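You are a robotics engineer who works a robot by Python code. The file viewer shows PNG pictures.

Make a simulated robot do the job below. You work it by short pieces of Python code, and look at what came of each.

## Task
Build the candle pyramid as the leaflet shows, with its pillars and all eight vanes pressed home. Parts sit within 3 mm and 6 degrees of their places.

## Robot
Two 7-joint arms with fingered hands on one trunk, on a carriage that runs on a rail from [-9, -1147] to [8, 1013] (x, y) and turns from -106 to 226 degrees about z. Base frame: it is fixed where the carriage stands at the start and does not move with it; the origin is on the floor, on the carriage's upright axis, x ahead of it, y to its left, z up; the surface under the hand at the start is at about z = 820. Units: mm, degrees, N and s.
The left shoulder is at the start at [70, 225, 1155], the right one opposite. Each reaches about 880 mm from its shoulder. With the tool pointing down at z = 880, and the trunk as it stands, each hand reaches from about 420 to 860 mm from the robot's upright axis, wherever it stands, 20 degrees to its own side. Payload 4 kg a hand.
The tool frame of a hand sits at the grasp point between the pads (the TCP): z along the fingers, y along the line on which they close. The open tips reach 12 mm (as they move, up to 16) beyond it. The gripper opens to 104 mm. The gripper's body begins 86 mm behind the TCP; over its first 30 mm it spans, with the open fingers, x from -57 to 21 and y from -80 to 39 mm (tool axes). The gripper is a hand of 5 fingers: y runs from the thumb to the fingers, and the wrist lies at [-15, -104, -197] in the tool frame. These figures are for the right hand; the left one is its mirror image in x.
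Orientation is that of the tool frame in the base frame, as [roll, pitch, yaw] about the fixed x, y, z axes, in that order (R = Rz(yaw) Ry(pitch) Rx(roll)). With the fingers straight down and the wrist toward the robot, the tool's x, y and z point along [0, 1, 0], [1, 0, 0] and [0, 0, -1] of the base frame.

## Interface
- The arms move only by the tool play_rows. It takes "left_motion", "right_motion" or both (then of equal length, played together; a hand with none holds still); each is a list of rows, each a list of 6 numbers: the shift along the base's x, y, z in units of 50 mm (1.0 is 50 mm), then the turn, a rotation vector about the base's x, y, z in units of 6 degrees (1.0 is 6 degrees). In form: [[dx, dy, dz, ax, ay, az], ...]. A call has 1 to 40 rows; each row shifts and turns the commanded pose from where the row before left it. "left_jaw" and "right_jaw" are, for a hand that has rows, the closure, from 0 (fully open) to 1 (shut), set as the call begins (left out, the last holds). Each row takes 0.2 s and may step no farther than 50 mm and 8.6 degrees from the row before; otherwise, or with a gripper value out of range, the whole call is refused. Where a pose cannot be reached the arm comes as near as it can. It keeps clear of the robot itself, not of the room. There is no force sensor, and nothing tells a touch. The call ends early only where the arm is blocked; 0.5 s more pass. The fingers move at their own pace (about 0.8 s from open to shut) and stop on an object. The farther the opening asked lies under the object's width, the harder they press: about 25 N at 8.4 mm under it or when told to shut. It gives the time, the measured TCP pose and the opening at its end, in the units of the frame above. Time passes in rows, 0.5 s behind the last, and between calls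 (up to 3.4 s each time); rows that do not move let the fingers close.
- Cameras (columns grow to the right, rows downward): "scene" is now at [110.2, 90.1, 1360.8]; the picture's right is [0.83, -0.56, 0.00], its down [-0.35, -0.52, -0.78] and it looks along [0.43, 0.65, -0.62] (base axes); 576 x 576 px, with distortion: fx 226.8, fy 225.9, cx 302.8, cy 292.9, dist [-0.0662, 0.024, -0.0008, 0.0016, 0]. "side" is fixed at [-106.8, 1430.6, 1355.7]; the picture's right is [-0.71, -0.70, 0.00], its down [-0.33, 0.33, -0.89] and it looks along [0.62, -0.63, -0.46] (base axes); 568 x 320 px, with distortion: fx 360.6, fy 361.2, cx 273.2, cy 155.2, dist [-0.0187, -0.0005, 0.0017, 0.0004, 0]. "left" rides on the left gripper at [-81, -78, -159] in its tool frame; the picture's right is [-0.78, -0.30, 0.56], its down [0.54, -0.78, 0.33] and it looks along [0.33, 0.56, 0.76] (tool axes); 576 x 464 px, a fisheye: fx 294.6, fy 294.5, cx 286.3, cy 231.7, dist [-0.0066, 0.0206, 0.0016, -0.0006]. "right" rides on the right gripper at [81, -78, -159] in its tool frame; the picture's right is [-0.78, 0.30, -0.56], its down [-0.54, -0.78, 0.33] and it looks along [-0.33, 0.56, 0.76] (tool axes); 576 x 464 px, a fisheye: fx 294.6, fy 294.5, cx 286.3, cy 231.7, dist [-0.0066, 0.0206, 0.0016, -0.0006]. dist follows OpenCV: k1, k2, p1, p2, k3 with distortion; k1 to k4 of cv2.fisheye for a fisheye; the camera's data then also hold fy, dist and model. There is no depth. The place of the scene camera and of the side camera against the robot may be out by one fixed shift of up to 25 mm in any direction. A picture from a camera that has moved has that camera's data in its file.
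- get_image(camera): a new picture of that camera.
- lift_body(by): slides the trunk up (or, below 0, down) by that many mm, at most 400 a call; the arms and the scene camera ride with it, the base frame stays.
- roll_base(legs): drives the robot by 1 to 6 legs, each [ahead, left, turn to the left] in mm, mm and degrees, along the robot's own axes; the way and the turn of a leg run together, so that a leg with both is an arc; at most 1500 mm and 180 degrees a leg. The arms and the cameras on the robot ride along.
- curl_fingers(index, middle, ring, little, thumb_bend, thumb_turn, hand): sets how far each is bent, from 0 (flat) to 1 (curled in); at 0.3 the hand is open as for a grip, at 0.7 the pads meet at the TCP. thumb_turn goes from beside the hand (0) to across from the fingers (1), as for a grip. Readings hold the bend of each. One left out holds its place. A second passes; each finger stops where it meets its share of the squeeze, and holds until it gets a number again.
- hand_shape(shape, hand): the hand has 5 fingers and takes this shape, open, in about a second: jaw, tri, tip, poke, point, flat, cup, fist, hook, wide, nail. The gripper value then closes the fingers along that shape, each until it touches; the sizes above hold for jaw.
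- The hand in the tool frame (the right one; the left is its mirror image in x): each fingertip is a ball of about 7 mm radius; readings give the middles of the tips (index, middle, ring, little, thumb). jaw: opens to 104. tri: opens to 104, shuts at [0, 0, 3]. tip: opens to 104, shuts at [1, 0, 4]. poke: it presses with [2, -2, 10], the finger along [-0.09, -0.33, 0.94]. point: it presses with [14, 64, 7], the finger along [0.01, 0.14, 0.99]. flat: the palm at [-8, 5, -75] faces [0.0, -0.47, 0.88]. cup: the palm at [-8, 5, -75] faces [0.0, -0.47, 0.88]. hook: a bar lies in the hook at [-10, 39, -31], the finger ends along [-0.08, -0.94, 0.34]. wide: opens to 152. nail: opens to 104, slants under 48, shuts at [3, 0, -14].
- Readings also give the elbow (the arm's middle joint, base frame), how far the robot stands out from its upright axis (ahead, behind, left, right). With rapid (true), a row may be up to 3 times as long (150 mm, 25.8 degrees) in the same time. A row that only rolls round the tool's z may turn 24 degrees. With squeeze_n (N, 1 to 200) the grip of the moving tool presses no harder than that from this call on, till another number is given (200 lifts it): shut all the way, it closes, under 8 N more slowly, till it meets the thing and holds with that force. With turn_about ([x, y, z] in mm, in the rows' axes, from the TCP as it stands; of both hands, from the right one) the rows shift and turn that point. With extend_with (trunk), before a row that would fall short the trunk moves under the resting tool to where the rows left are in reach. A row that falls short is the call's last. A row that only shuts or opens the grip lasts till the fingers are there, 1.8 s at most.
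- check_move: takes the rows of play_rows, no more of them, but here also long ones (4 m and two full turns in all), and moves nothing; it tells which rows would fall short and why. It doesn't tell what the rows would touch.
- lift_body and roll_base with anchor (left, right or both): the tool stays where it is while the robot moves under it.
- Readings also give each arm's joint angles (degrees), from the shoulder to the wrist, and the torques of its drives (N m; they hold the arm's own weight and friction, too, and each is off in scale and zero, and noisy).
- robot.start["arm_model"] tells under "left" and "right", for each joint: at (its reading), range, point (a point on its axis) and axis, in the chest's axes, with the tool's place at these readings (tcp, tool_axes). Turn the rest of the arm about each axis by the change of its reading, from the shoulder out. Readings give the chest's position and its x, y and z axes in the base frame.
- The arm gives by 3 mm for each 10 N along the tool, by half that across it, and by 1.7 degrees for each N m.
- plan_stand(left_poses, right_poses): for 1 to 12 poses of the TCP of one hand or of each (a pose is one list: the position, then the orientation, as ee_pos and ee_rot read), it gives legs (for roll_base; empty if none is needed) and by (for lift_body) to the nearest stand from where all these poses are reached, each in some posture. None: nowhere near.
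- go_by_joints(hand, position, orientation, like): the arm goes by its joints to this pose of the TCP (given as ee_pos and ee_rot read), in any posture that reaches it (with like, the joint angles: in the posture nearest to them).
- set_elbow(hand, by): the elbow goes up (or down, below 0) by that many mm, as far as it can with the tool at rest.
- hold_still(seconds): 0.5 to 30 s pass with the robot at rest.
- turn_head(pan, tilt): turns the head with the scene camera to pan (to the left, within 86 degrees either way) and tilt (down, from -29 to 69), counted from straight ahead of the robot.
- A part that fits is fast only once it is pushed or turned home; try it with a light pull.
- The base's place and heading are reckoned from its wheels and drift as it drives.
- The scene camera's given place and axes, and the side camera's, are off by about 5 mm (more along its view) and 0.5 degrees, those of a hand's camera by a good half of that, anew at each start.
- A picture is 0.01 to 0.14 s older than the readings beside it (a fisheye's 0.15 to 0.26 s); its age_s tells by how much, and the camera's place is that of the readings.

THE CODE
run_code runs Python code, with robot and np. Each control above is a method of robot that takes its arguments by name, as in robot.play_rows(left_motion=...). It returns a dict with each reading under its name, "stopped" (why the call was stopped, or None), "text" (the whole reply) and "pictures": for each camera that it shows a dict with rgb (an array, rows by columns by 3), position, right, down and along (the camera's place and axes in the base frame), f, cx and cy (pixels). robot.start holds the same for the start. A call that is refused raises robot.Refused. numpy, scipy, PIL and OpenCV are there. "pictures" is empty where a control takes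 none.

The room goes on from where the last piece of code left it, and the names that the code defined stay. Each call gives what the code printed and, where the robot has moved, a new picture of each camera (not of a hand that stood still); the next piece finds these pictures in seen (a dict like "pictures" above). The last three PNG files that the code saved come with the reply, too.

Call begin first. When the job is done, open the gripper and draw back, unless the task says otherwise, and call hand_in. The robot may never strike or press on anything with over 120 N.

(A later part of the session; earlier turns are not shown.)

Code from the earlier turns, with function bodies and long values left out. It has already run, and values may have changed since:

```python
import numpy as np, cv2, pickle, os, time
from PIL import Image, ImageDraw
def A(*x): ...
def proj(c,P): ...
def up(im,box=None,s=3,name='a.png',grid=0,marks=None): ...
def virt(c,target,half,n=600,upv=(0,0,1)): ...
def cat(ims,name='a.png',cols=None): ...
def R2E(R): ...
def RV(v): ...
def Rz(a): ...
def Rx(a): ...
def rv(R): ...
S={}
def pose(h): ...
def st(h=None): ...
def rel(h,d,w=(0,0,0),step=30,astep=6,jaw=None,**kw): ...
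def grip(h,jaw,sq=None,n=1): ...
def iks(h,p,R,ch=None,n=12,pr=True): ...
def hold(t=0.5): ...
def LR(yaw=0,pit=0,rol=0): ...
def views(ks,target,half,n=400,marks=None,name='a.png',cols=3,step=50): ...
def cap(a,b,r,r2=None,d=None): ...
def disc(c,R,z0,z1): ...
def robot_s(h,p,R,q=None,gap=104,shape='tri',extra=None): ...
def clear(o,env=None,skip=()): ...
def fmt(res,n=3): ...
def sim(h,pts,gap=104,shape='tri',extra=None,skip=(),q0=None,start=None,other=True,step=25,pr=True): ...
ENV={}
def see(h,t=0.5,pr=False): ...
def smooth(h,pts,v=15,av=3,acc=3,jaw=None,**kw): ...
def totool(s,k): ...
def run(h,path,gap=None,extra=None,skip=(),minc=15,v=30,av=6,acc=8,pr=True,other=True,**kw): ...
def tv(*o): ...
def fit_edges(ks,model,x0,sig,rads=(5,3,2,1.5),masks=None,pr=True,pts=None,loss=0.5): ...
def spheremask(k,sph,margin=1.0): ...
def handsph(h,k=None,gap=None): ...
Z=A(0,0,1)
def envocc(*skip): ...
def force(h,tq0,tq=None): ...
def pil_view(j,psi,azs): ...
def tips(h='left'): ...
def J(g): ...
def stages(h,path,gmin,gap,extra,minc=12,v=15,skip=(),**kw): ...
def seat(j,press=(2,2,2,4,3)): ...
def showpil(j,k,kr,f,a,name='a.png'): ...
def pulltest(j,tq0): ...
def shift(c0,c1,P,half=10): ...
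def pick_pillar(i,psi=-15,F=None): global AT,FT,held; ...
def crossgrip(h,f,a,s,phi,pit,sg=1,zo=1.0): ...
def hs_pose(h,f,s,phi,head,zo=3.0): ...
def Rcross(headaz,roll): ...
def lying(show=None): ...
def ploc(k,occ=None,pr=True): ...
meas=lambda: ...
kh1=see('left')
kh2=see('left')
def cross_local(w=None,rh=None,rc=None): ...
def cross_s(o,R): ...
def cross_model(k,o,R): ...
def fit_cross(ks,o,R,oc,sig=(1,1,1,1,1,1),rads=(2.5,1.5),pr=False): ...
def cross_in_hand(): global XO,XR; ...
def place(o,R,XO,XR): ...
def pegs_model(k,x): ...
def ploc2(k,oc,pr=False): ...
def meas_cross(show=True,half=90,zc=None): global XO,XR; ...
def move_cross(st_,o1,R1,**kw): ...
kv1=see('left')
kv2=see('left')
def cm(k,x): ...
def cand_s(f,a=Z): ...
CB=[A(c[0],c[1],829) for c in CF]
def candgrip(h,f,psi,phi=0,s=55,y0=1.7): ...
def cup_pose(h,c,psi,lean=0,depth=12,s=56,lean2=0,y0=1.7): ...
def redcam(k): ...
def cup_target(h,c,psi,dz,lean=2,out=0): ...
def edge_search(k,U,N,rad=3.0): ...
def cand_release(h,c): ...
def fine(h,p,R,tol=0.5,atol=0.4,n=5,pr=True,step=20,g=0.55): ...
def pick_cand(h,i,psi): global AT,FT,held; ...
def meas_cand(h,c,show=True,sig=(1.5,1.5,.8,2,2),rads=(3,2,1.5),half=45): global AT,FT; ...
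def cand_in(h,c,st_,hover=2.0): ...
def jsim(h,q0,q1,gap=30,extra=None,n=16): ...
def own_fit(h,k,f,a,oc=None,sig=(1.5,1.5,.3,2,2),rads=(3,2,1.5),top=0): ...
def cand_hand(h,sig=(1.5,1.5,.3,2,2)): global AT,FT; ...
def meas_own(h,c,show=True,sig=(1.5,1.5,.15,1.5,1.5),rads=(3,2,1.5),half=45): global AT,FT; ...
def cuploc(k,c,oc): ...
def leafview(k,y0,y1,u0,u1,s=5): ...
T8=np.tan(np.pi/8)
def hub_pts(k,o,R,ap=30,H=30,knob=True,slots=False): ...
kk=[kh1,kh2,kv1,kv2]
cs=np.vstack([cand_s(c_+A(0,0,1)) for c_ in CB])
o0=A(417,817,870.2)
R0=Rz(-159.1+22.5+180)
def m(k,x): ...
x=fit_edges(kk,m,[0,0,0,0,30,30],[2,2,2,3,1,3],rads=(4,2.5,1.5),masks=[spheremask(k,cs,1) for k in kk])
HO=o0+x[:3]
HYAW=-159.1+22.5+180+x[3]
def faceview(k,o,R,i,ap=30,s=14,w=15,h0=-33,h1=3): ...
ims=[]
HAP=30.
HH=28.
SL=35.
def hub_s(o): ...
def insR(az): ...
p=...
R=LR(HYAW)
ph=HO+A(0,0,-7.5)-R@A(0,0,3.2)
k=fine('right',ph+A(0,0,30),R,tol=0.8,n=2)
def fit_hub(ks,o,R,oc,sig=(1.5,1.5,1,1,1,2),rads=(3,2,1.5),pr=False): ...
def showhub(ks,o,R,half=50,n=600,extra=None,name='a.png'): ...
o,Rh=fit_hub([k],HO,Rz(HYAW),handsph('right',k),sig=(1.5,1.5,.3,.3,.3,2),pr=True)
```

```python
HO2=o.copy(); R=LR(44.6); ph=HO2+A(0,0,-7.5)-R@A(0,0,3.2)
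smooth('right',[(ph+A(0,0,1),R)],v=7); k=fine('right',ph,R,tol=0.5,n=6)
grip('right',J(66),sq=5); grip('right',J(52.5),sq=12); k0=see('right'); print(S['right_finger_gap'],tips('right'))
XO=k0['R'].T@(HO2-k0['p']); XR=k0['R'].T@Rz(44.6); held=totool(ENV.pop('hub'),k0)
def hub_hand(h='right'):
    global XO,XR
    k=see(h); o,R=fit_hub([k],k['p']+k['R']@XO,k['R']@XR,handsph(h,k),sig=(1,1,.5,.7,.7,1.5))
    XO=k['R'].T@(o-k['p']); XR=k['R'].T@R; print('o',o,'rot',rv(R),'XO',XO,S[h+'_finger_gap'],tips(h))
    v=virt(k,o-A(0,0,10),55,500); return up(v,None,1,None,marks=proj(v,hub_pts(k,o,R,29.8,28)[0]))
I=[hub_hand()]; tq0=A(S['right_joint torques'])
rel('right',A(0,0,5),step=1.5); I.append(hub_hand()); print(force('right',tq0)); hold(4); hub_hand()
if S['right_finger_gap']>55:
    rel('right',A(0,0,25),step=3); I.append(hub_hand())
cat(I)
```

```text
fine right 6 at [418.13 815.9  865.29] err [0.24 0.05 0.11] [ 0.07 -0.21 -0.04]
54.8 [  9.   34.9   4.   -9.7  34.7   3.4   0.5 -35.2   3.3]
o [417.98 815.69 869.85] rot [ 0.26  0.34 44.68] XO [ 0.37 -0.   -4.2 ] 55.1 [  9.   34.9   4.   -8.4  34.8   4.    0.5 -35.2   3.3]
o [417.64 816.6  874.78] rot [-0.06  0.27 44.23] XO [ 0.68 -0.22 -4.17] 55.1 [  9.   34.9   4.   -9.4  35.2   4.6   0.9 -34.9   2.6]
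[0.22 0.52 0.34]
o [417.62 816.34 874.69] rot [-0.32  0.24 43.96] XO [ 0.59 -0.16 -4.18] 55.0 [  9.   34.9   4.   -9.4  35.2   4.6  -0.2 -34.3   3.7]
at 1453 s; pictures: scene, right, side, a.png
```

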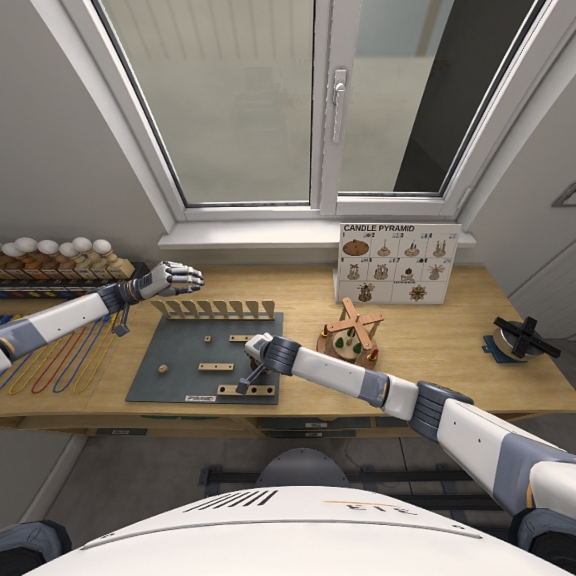

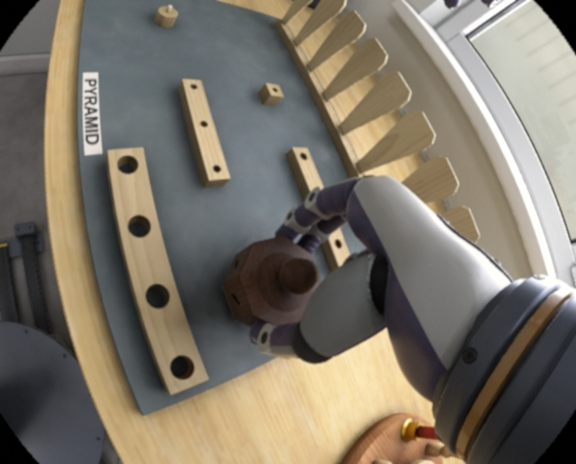

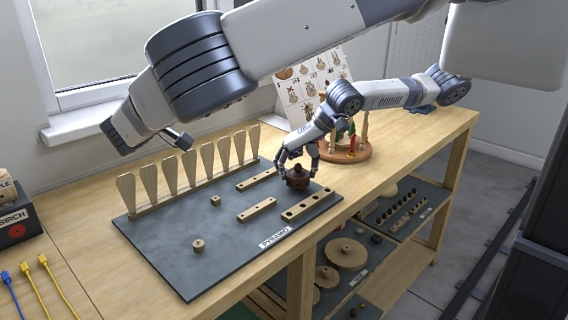

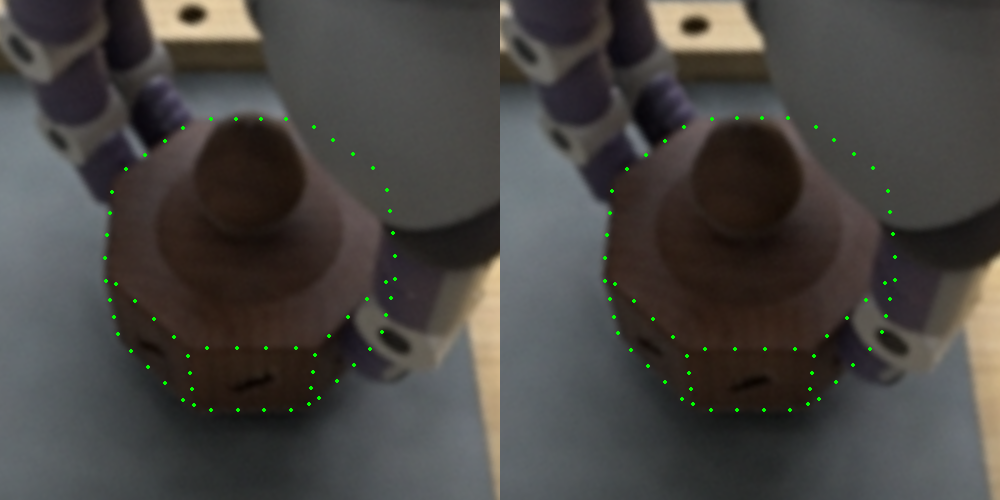

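```python
rel('right',A(0,0,28),step=3); hub_hand()
HB=1033.9
RH=Rz(20)          # a face of the hub will look toward 110 deg
p1,R1=place(A(479.4,541.3,HB+28+22),RH,XO,XR); print(p1,R2E(R1))
p,R=pose('right')
legs=[[(p+A(0,-10,60),None),(A(435,740,1040),LR(35))],[(A(455,670,1082),R1),(p1,R1)]]
stages('right',legs,53.5,56,held,minc=15,v=18); st('right')
AZ=110; RI=insR(AZ); RAD=-RI[:,2]
pobs=A(479.4,541.3,1020)+RAD*105
path=[(A(520,900,1070),RV(rv(RI@pose('left')[1].T)*.6)@pose('left')[1]),(pobs+RAD*120+A(0,0,20),RI),(pobs,RI)]
q,w=sim('left',path,gap=21)
```

```text
o [417.44 816.03 902.73] rot [-0.3   0.33 44.37] XO [ 0.33 -0.34 -4.11] 54.9 [  9.   34.9   4.   -9.4  35.2   4.6  -0.1 -36.4   2.4]
[ 479.84  541.12 1079.79] [179.8   -0.22 110.21]
[435.8, 740.1, 1040.6] 54.9 [  9.   34.9   4.   -9.4  35.2   4.6   1.8 -36.4   3.5]
[480.3, 540.1, 1079.0] 54.9 [  9.   34.9   4.   -9.4  35.2   4.6   0.4 -35.6   2.5]
right [480.3, 540.1, 1079.0] [179.6, -0.1, 110.5] gap 54.9 q [29.5, 43.5, -36.6, 128.3, 37.0, -84.1, 33.6] elb [218.8, 247.6, 1148.6]
[ 520.  900. 1070.] q [ 36.  57. -76.  81.  32.  64.  47.] mg 48  elb [ 195. 1200. 1207.] | thumb-vane4 99; thumb-vane3 102; thumb-vane5 106
[ 402.  753. 1040.] q [ 17.  45. -75.  96.  46.  62.  27.] mg 48  elb [ 151. 1150. 1123.] | wrist-tray 68; wrist-table 74; fore-tray 74
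[ 443.  640. 1020.] q [ 21.  26. -76.  83.  46.  56.  24.] mg 49  elb [ 190. 1056. 1074.] | thumb-cross 15; thumb-P3 26; fing-cross 28
at 1463 s; pictures: scene, right, side
```

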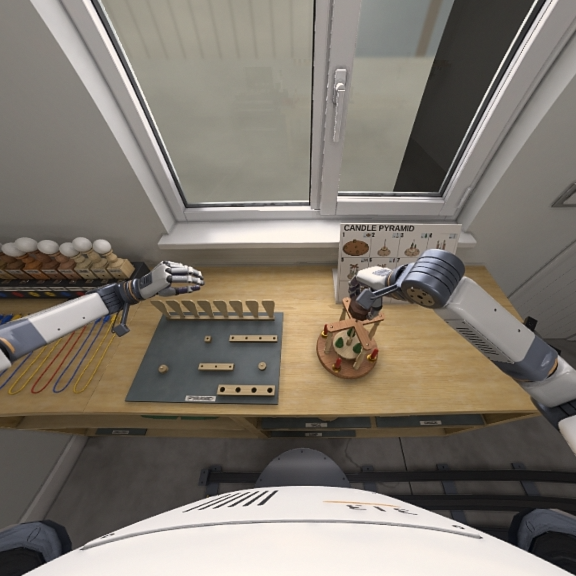

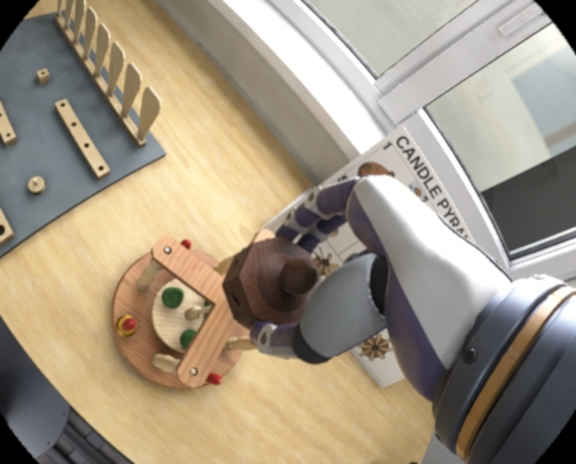

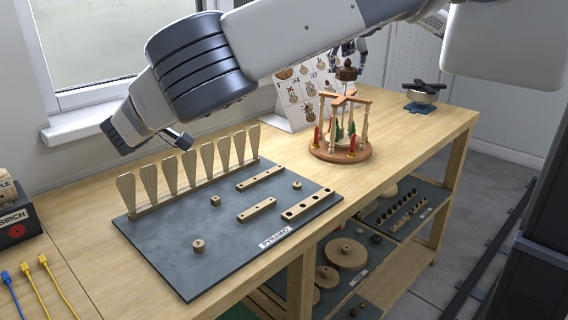

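```python
pobs=A(479.4,541.3,1020)+RAD*118
run('left',path[:2]+[(pobs,RI)],minc=20,pr=False)
p,R=pose('right'); run('right',[(p+A(25,-30,0),R)],extra=held,minc=12,v=10,pr=False)
k=see('right'); kl=see('left',0)
CRO,CRR=A(479.7,541.0,1000.4),Rz(13.4)
def frame_model(k,x):
    P,T=cross_model(dict(k,cam='right'),CRO+x,CRR); P2,T2=pegs_model(k,x); return np.vstack([P,P2]),np.vstack([T,T2])
views([k,kl],A(479.4,541.3,1025),70,850,marks=frame_model(k,np.zeros(3))[0][:0])
```

```text
at 1470 s; pictures: scene, right, left, side, a.png
```

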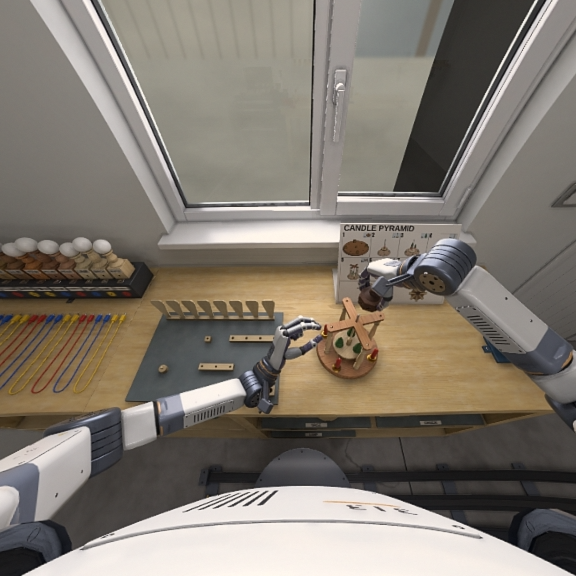

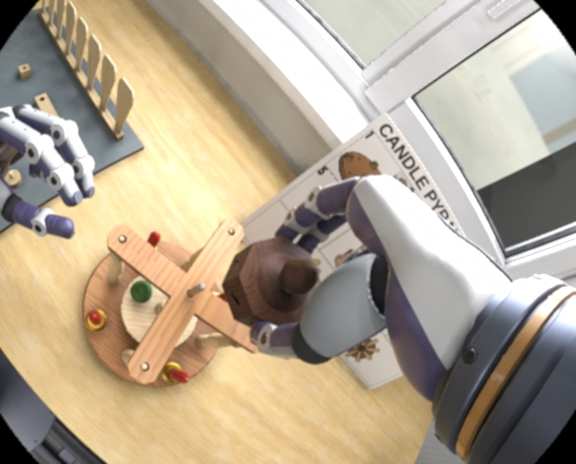

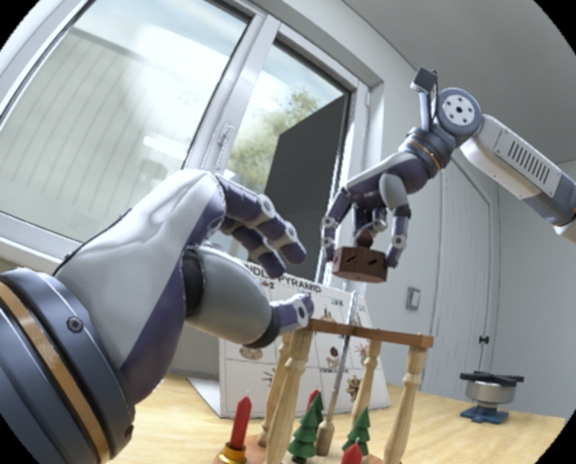

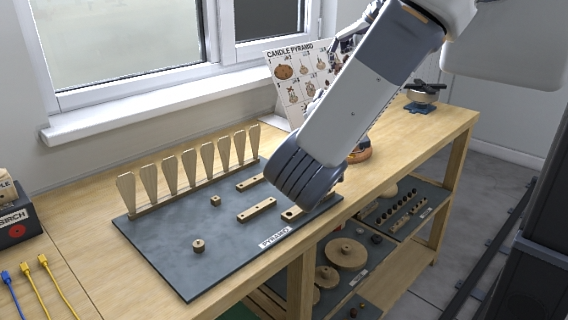

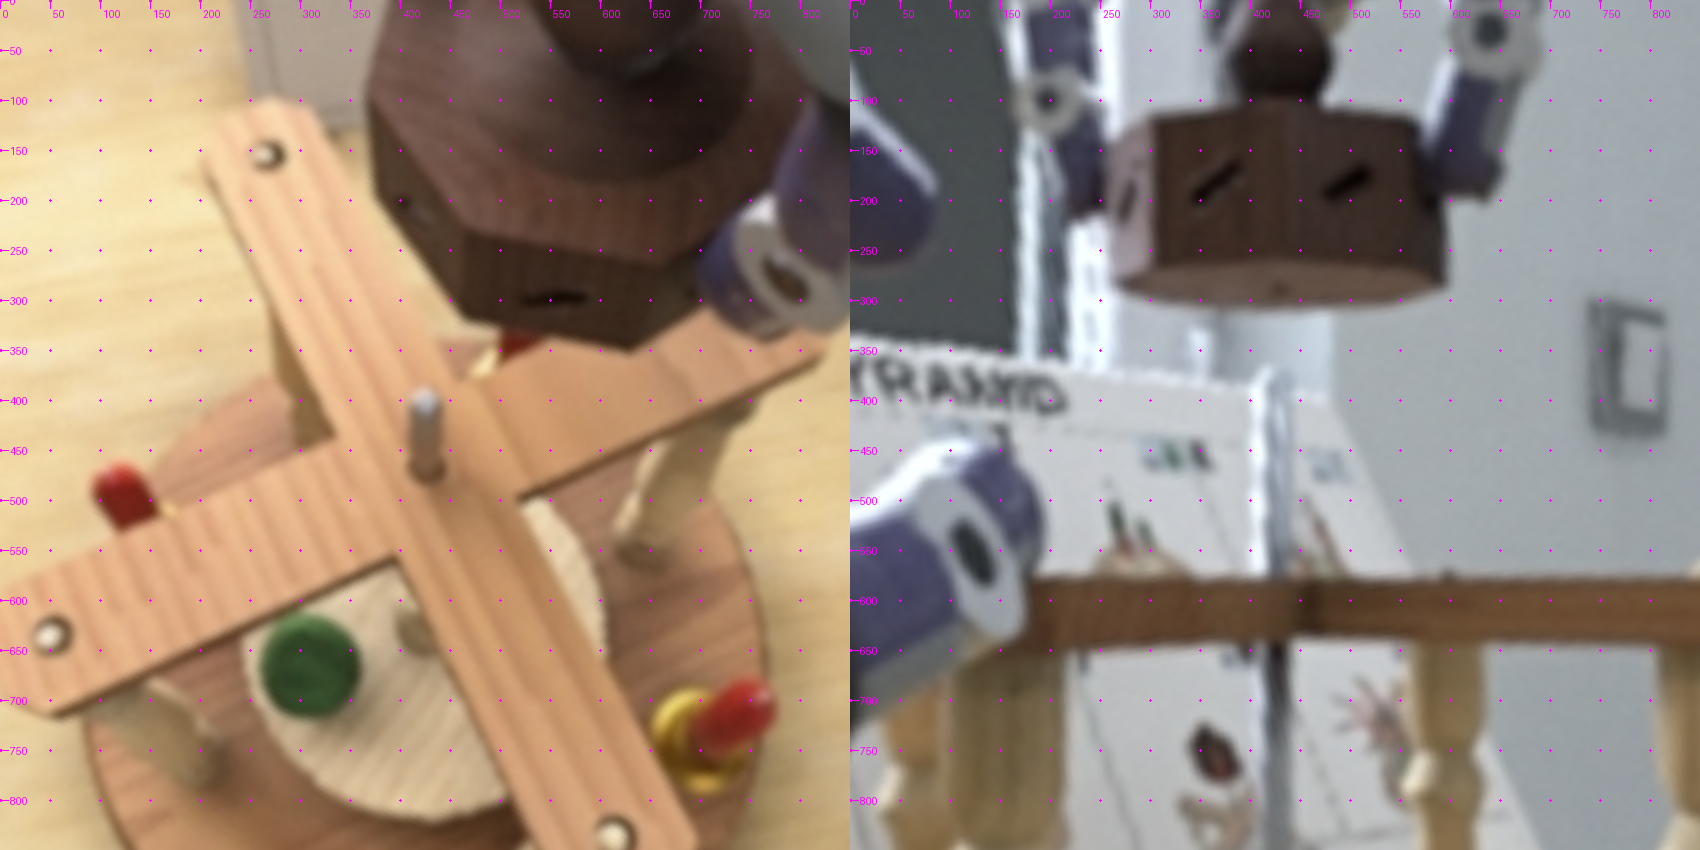

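```python
import inspect
print(tv((0,(426,402)),(1,(421,372))))
print(k['p'],kl['p'],k['cam'],kl['cam'])
kr_=see('right',0.5); kl_=see('left',0)
oc=np.vstack([handsph('right',kr_),handsph('left',kl_)])
o0=kr_['p']+kr_['R']@XO; R0=kr_['R']@XR
o,R=fit_hub([kr_,kl_],o0,R0,oc,pr=True)
print(o0,rv(R0),o,rv(R))
showhub([kr_,kl_],o,R,60,700,extra=A(479.3,541.3,1034)[None])
print(fmt(S) if False else '')
```

```text
tri [ 480.07  541.08 1033.73] res [-1.07 -0.78  1.34  0.3 ]
[ 480.07  541.08 1033.73]
[ 505.35  510.83 1079.63] [ 437.78  651.09 1020.  ] right left
fit [ 0.53  0.39 -1.09 -0.57 -0.74  0.49] sd [0.15 0.12 0.12 0.29 0.28 0.54] n 97 med 0.20
[ 504.75  511.12 1083.64] [-0.05 -0.11 20.27] [ 505.28  511.51 1082.55] [-0.75 -0.74 20.76]
at 1470 s; pictures: scene, side, a.png
```

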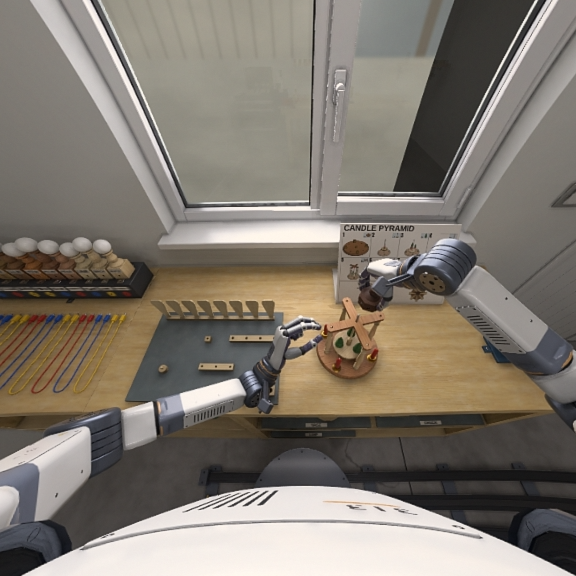

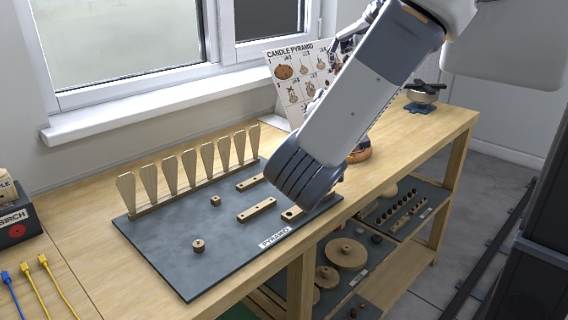

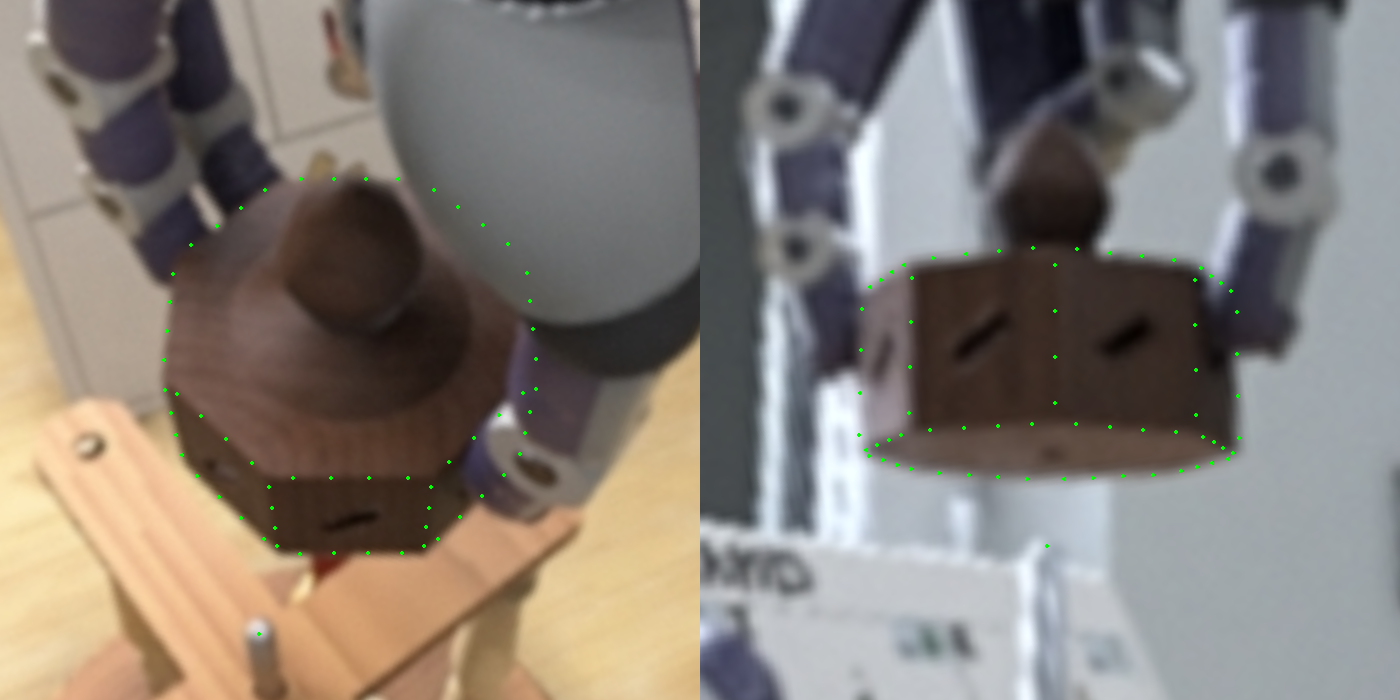

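```python
XO=kr_['R'].T@(o-kr_['p']); XR=kr_['R'].T@R; print(XO)
TOP=A(479.4,541.3,1033.9)
p,Rt=place(TOP+A(0,0,28+14),RH,XO,XR)
rel('right',p-kr_['p'],rv(Rt@kr_['R'].T),step=8)
p,Rt=place(TOP+A(0,0,28+4),RH,XO,XR)
k=fine('right',p,Rt,tol=0.4,step=4)
kl=see('left',0)
oc=np.vstack([handsph('right',k),handsph('left',kl)])
o,R=fit_hub([k,kl],k['p']+k['R']@XO,k['R']@XR,oc,pr=True); print(o,rv(R),o-28*R[:,2])
v=virt(kl,TOP+A(0,0,3),25,700); v2=virt(k,TOP+A(0,0,3),50,700)
cat([up(v,None,1,None,marks=proj(v,np.array([TOP,o-28*R[:,2]]))),up(v2,None,1,None,marks=proj(v2,hub_pts(k,o,R,29.8,28)[0]))],'a.png')
```

```text
[ 0.51  0.29 -3.02]
fine right 5 at [ 479.55  540.43 1063.37] err [-0.29  0.34 -0.5 ] [ 0.16  0.08 -0.01]
fit [ 0.2  -0.47 -0.49  1.41  0.04  0.68] sd [0.14 0.13 0.11 0.28 0.27 0.5 ] n 99 med 0.23
[ 479.88  540.5  1065.91] [ 1.23 -0.26 20.7 ] [ 479.9   541.11 1037.92]
at 1477 s; pictures: scene, right, side, a.png
```

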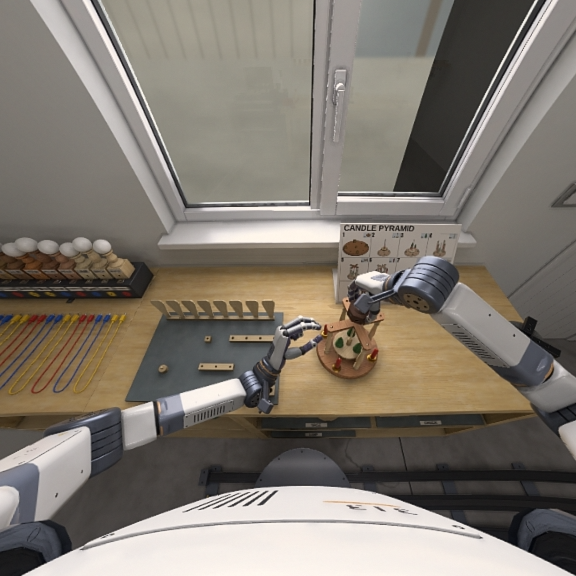

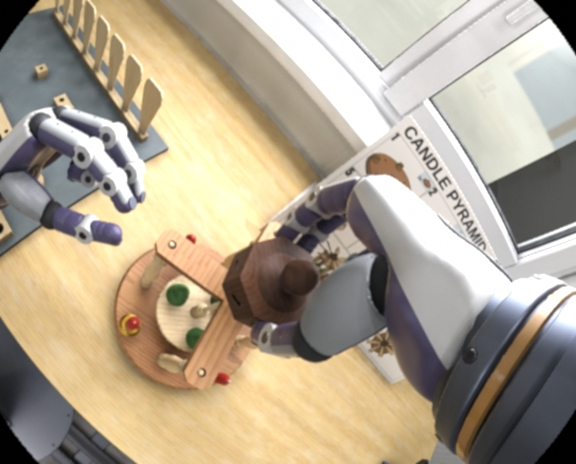

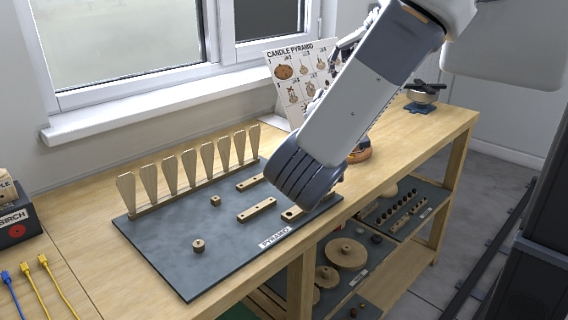

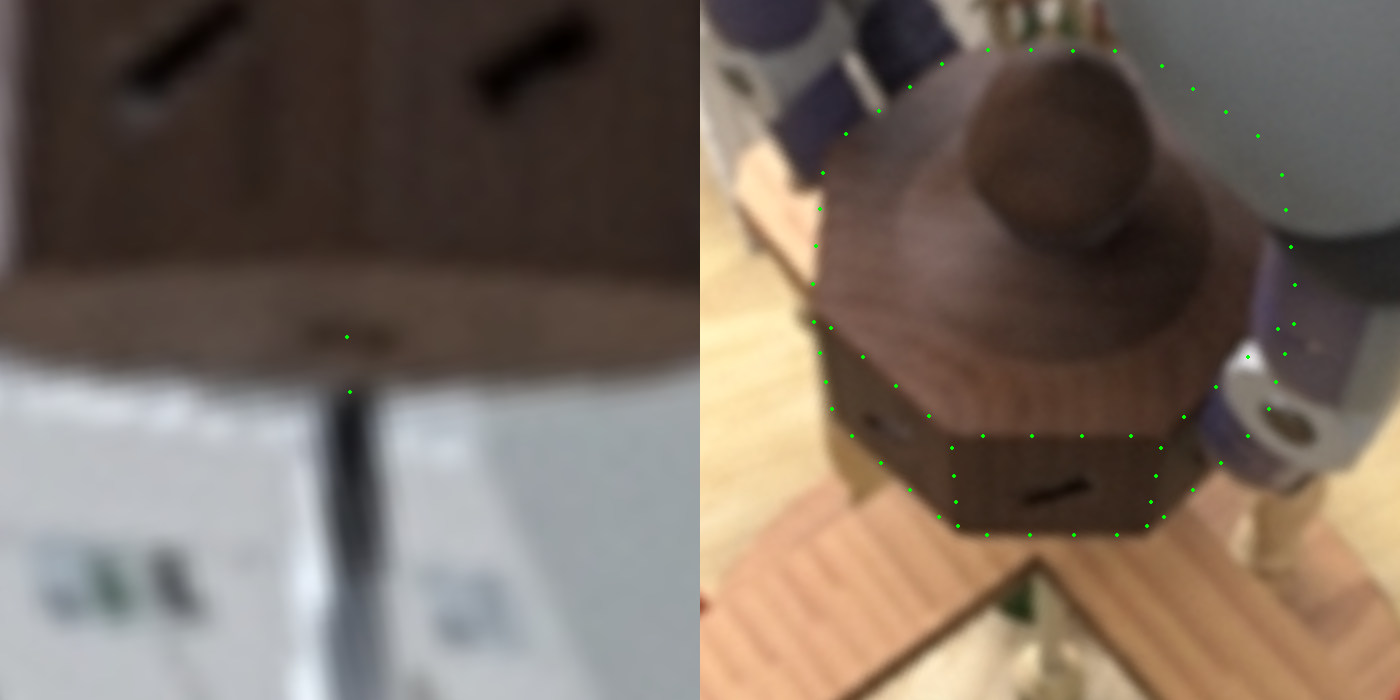

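```python
rel('right',(0,0,0),(-0.6,0,0))
rel('right',(-0.1,0.2,-2),step=2); hold(0.5)
tq0=A(S['right_joint torques'])
for i in range(5):
    rel('right',(0,0,-1.5),step=1.5); k=see('right',0)
    f=force('right',tq0); print(k['p'],f,S['right_finger_gap'])
    if abs(f[2])>6: break
kl=see('left',0.5); k=see('right',0)
oc=np.vstack([handsph('right',k),handsph('left',kl)])
o,R=fit_hub([k,kl],k['p']+k['R']@XO,k['R']@XR,oc,pr=True); print(o,rv(R),o-28*R[:,2])
v=virt(kl,TOP+A(0,0,3),45,700); v2=virt(k,TOP+A(0,0,3),50,700)
cat([up(v,None,1,None,marks=proj(v,np.array([TOP,o-28*R[:,2]]))),up(v2,None,1,None,marks=proj(v2,hub_pts(k,o,R,29.8,28)[0]))],'a.png')
```

```text
[ 479.41  541.28 1060.74] [ 1.15  0.45 -1.35] 55.2
[ 479.57  541.5  1059.31] [ 0.86  0.57 -1.29] 55.2
[ 479.71  541.34 1057.91] [ 0.7   0.35 -0.93] 55.2
[ 479.64  541.2  1056.44] [ 0.66  0.2  -0.87] 55.2
[ 479.98  541.15 1055.39] [ 0.51  0.05 -0.75] 55.2
fit [ 0.15 -0.23 -0.45  1.34 -0.2   0.35] sd [0.14 0.13 0.1  0.27 0.26 0.54] n 94 med 0.23
[ 480.19  541.34 1057.19] [ 0.61 -0.39 20.36] [ 480.32  541.67 1029.2 ]
at 1482 s; pictures: scene, right, side, a.png
```

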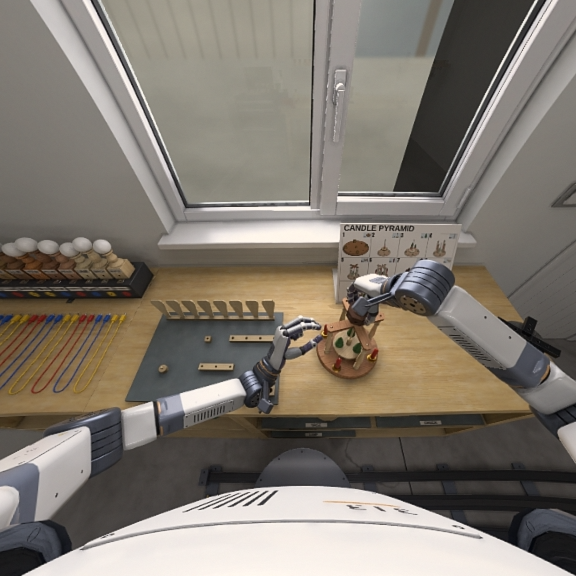

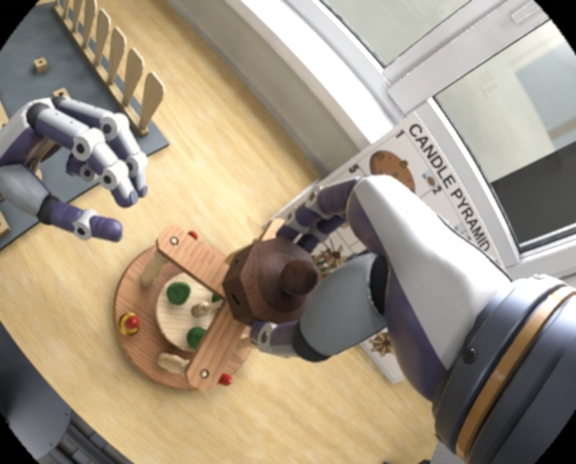

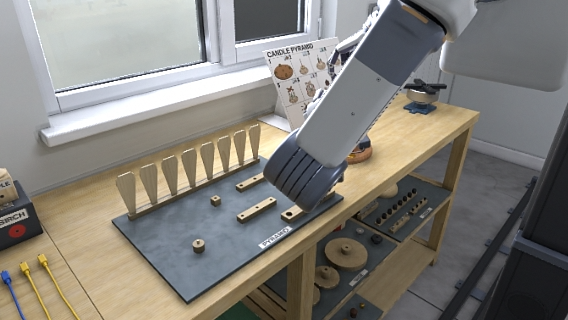

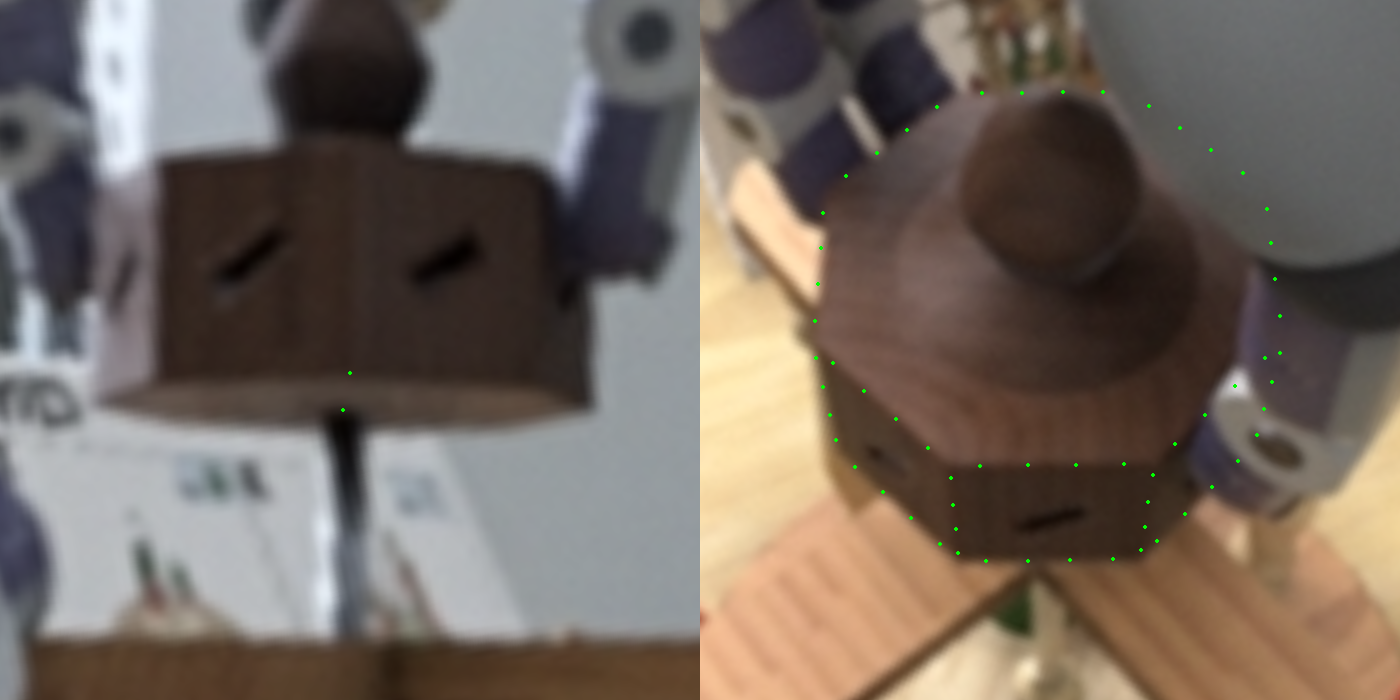

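```python
rel('right',(-0.4,-0.1,-1),step=1.5)
for i in range(10):
    rel('right',(0,0,-1.5),step=1.5); k=see('right',0)
    f=force('right',tq0); print(k['p'],f,S['right_finger_gap'])
    if abs(f[2])>5: break
def hubshow():
    global o,R,k,kl
    kl=see('left',0.5); k=see('right',0)
    oc=np.vstack([handsph('right',k),handsph('left',kl)])
    o,R=fit_hub([k,kl],k['p']+k['R']@XO,k['R']@XR,oc,pr=True); print(o,rv(R),o-28*R[:,2])
    v=virt(kl,o-A(0,0,20),45,700); v2=virt(k,o-A(0,0,20),50,700)
    cat([up(v,None,1,None,marks=proj(v,hub_pts(kl,o,R,29.8,28)[0])),up(v2,None,1,None,marks=proj(v2,hub_pts(k,o,R,29.8,28)[0]))],'a.png')
hubshow()
```

```text
[ 479.05  540.68 1053.09] [ 0.44  0.08 -0.96] 55.2
[ 479.03  540.48 1051.37] [ 1.05  0.39 -1.4 ] 55.2
[ 479.12  540.17 1049.67] [ 0.57  0.28 -0.77] 55.2
[ 479.3   540.31 1048.  ] [ 0.77  0.58 -1.11] 55.2
[ 479.39  540.27 1046.88] [ 1.02  0.61 -1.23] 55.2
[ 478.51  540.34 1044.1 ] [-0.37 -0.11  0.17] 54.9
[ 478.56  540.22 1043.8 ] [-0.01  0.34 -1.53] 55.0
[ 478.62  540.27 1042.92] [ 0.89  0.58 -4.84] 55.1
[ 478.77  540.36 1042.37] [ 0.23  0.53 -6.21] 55.1
fit [ 0.36 -0.2   0.71  0.11 -0.03  0.57] sd [0.15 0.14 0.1  0.26 0.25 0.57] n 90 med 0.22
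[ 479.23  540.92 1045.97] [-0.57 -0.21 20.57] [ 479.38  540.67 1017.98]
at 1488 s; pictures: scene, right, side, a.png
```

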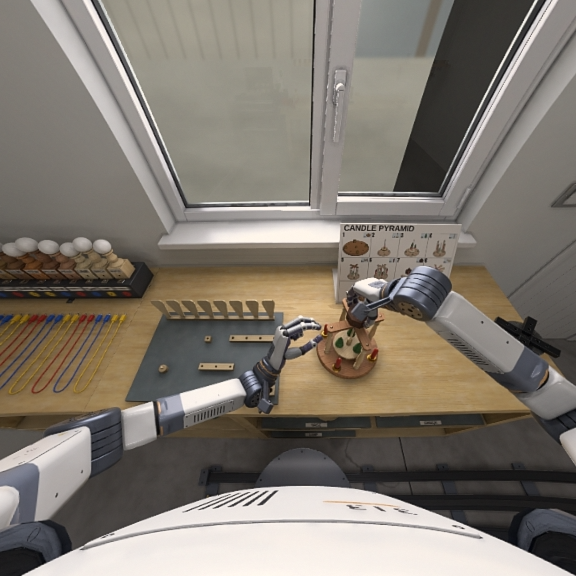

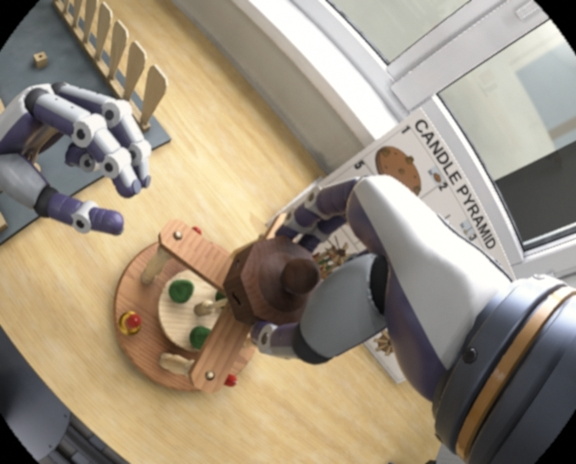

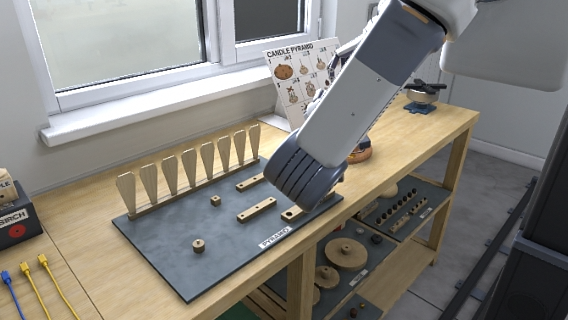

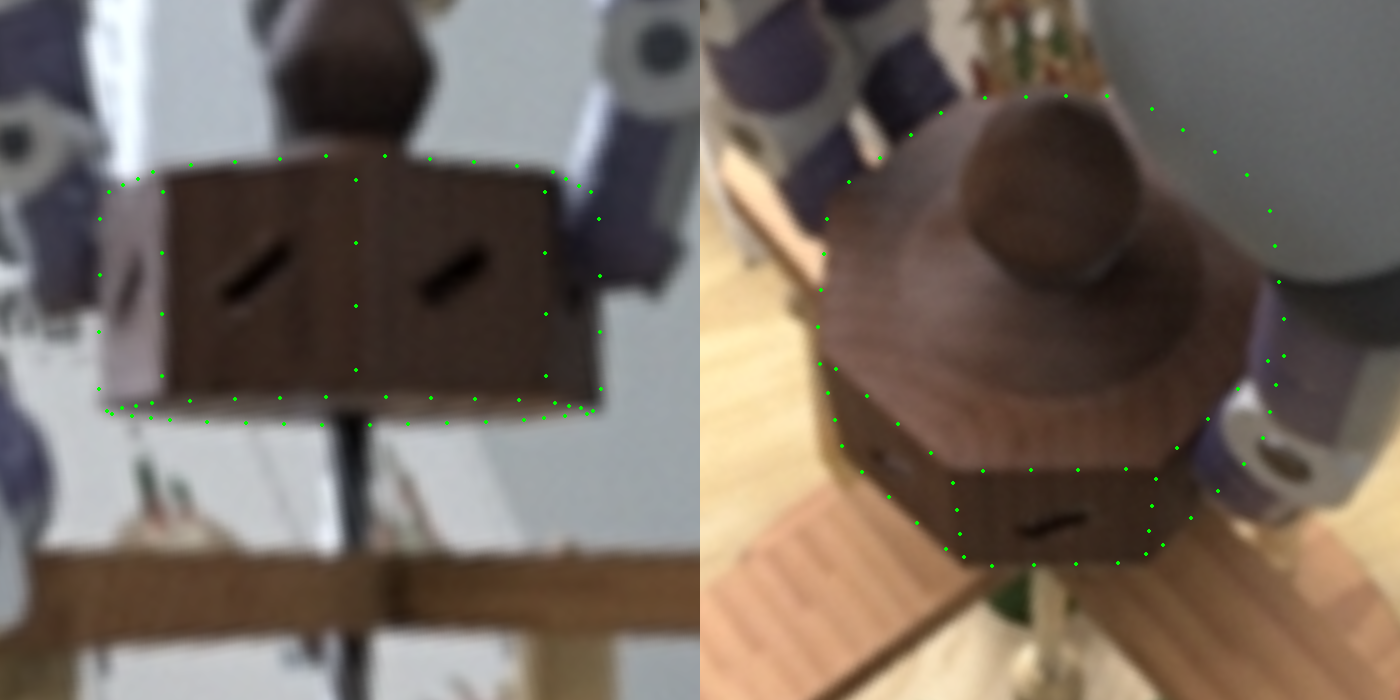

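```python
kl0=kl; o_prev=o.copy()
for i in range(3):
    rel('right',(0,0,-1.2),step=1.2); k=see('right',0)
    f=force('right',tq0); print(k['p'],f,S['right_finger_gap'])
    if abs(f[2])>13: break
hubshow()
```

```text
[ 478.72  540.79 1041.86] [ 0.84  0.74 -7.57] 55.1
[ 478.86  540.65 1040.72] [ 0.33 -0.01 -7.03] 54.8
[ 479.04  540.57 1039.3 ] [ 0.26  0.5  -5.53] 54.8
fit [ 1.15 -0.83  0.96  0.98  1.55  0.26] sd [0.19 0.17 0.27 0.46 0.44 0.64] n 51 med 0.25
[ 480.06  540.52 1042.16] [ 0.55  1.14 20.31] [ 479.46  540.68 1014.17]
at 1490 s; pictures: scene, right, side, a.png
```

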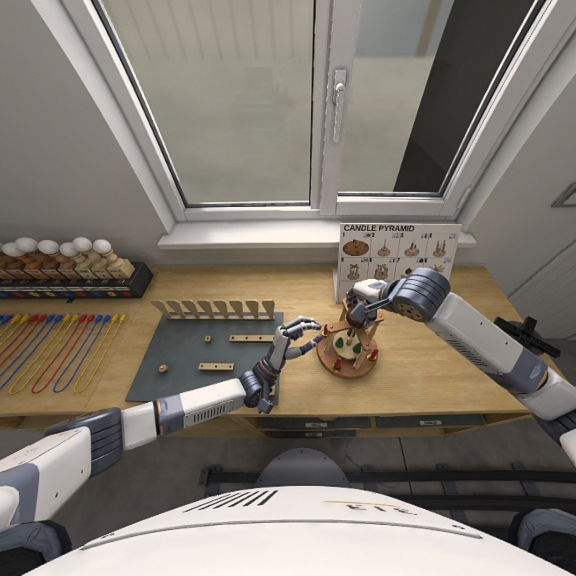

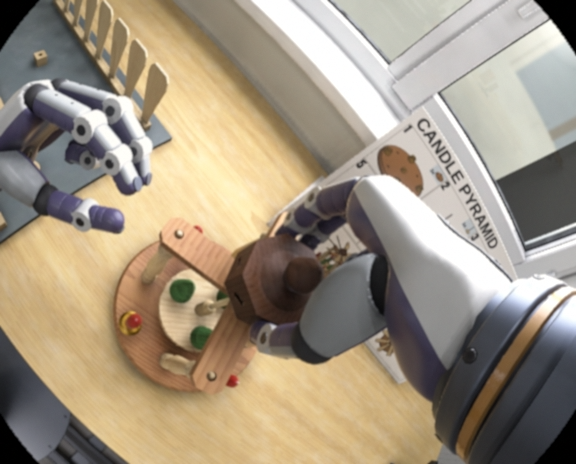

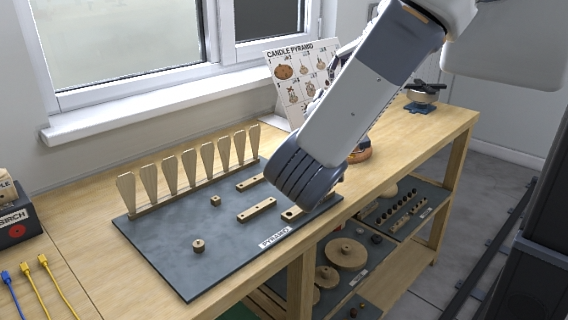

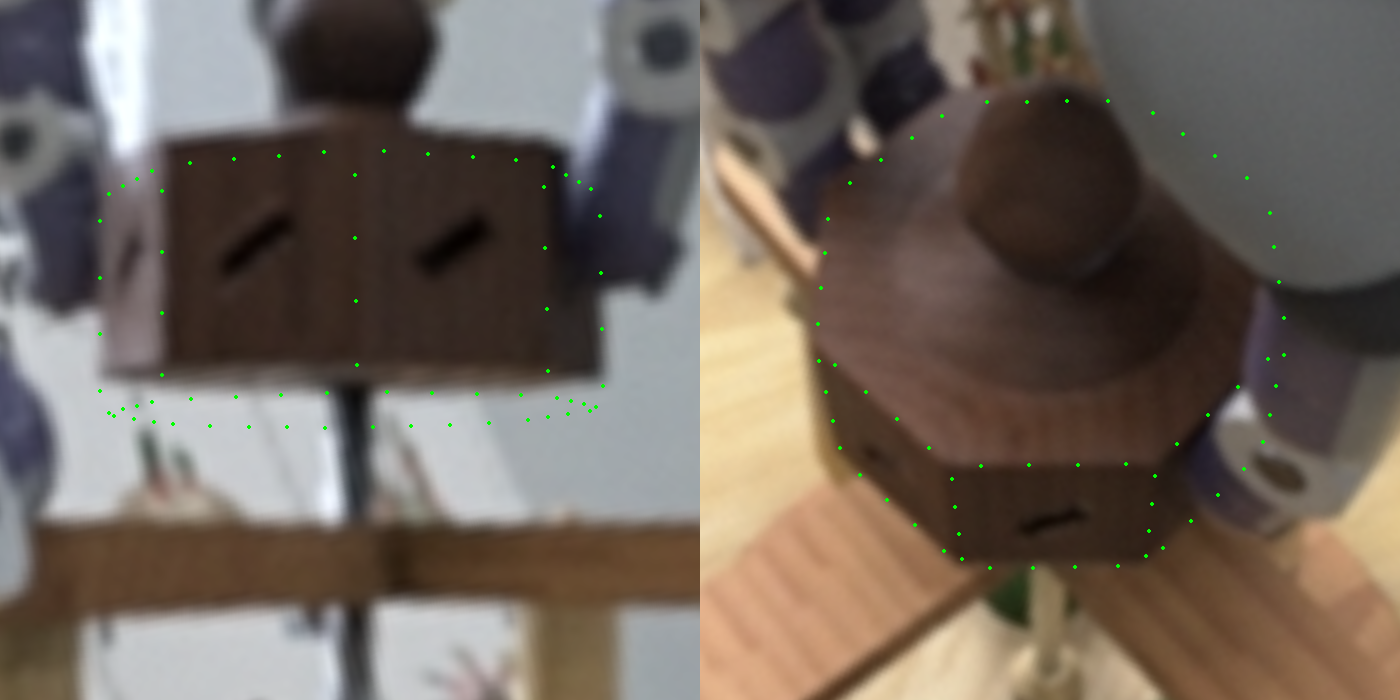

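```python
rel('right',(0,0,2),step=1); 
grip('right',J(48),30); print(S['right_finger_gap'],tips('right'))
hold(0.5); tq1=A(S['right_joint torques']); kl1=see('left',0)
for i in range(7):
    rel('right',(0,0,-1.3),step=1.3); k=see('right',0)
    f=force('right',tq0); print(k['p'],f,S['right_finger_gap'])
    if abs(f[2])>15: break
kl=see('left',0.5); kr=kl
for P in [o_prev+A(0,0,-14)+29.8*A(np.cos(np.radians(a)),np.sin(np.radians(a)),0) for a in (110,155)]+[A(479.4,541.3,1000)+A(-14,14,0)]:
    print(shift(kl0,kl1,P),shift(kl0,kl,P))
XO=k['R'].T@(o_prev-k['p'])
hubshow()
```

```text
52.3 [  9.4  33.6   3.8  -9.5  34.8   3.3   0.  -35.1   3.3]
[ 478.92  540.7  1037.91] [-0.27  0.03 -2.92] 52.8
[ 478.87  540.79 1037.27] [ 0.74  0.76 -7.01] 52.8
[ 479.47  541.1  1037.32] [ 0.3   0.72 -7.3 ] 52.9
[ 479.34  541.3  1037.01] [-0.13  0.1  -8.42] 52.9
[ 479.66  541.03 1036.86] [-0.34  0.23 -8.38] 52.8
[ 479.5   541.32 1035.48] [  0.29  -0.2  -10.65] 52.8
[ 480.23  541.25 1032.7 ] [-0.44  0.17 -8.13] 52.5
[ 0.11 -0.46] [0.19 1.44]
[ 0.89 -1.13] [0.92 0.9 ]
[ 0.08 -0.45] [-0.38  0.85]
fit [ 1.51  0.08 -0.11  0.66  0.98  0.66] sd [0.15 0.13 0.11 0.26 0.25 0.56] n 92 med 0.23
[ 480.8   541.22 1045.97] [ 0.21  0.68 20.66] [ 480.45  541.26 1017.98]
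at 1496 s; pictures: scene, right, side, a.png
```

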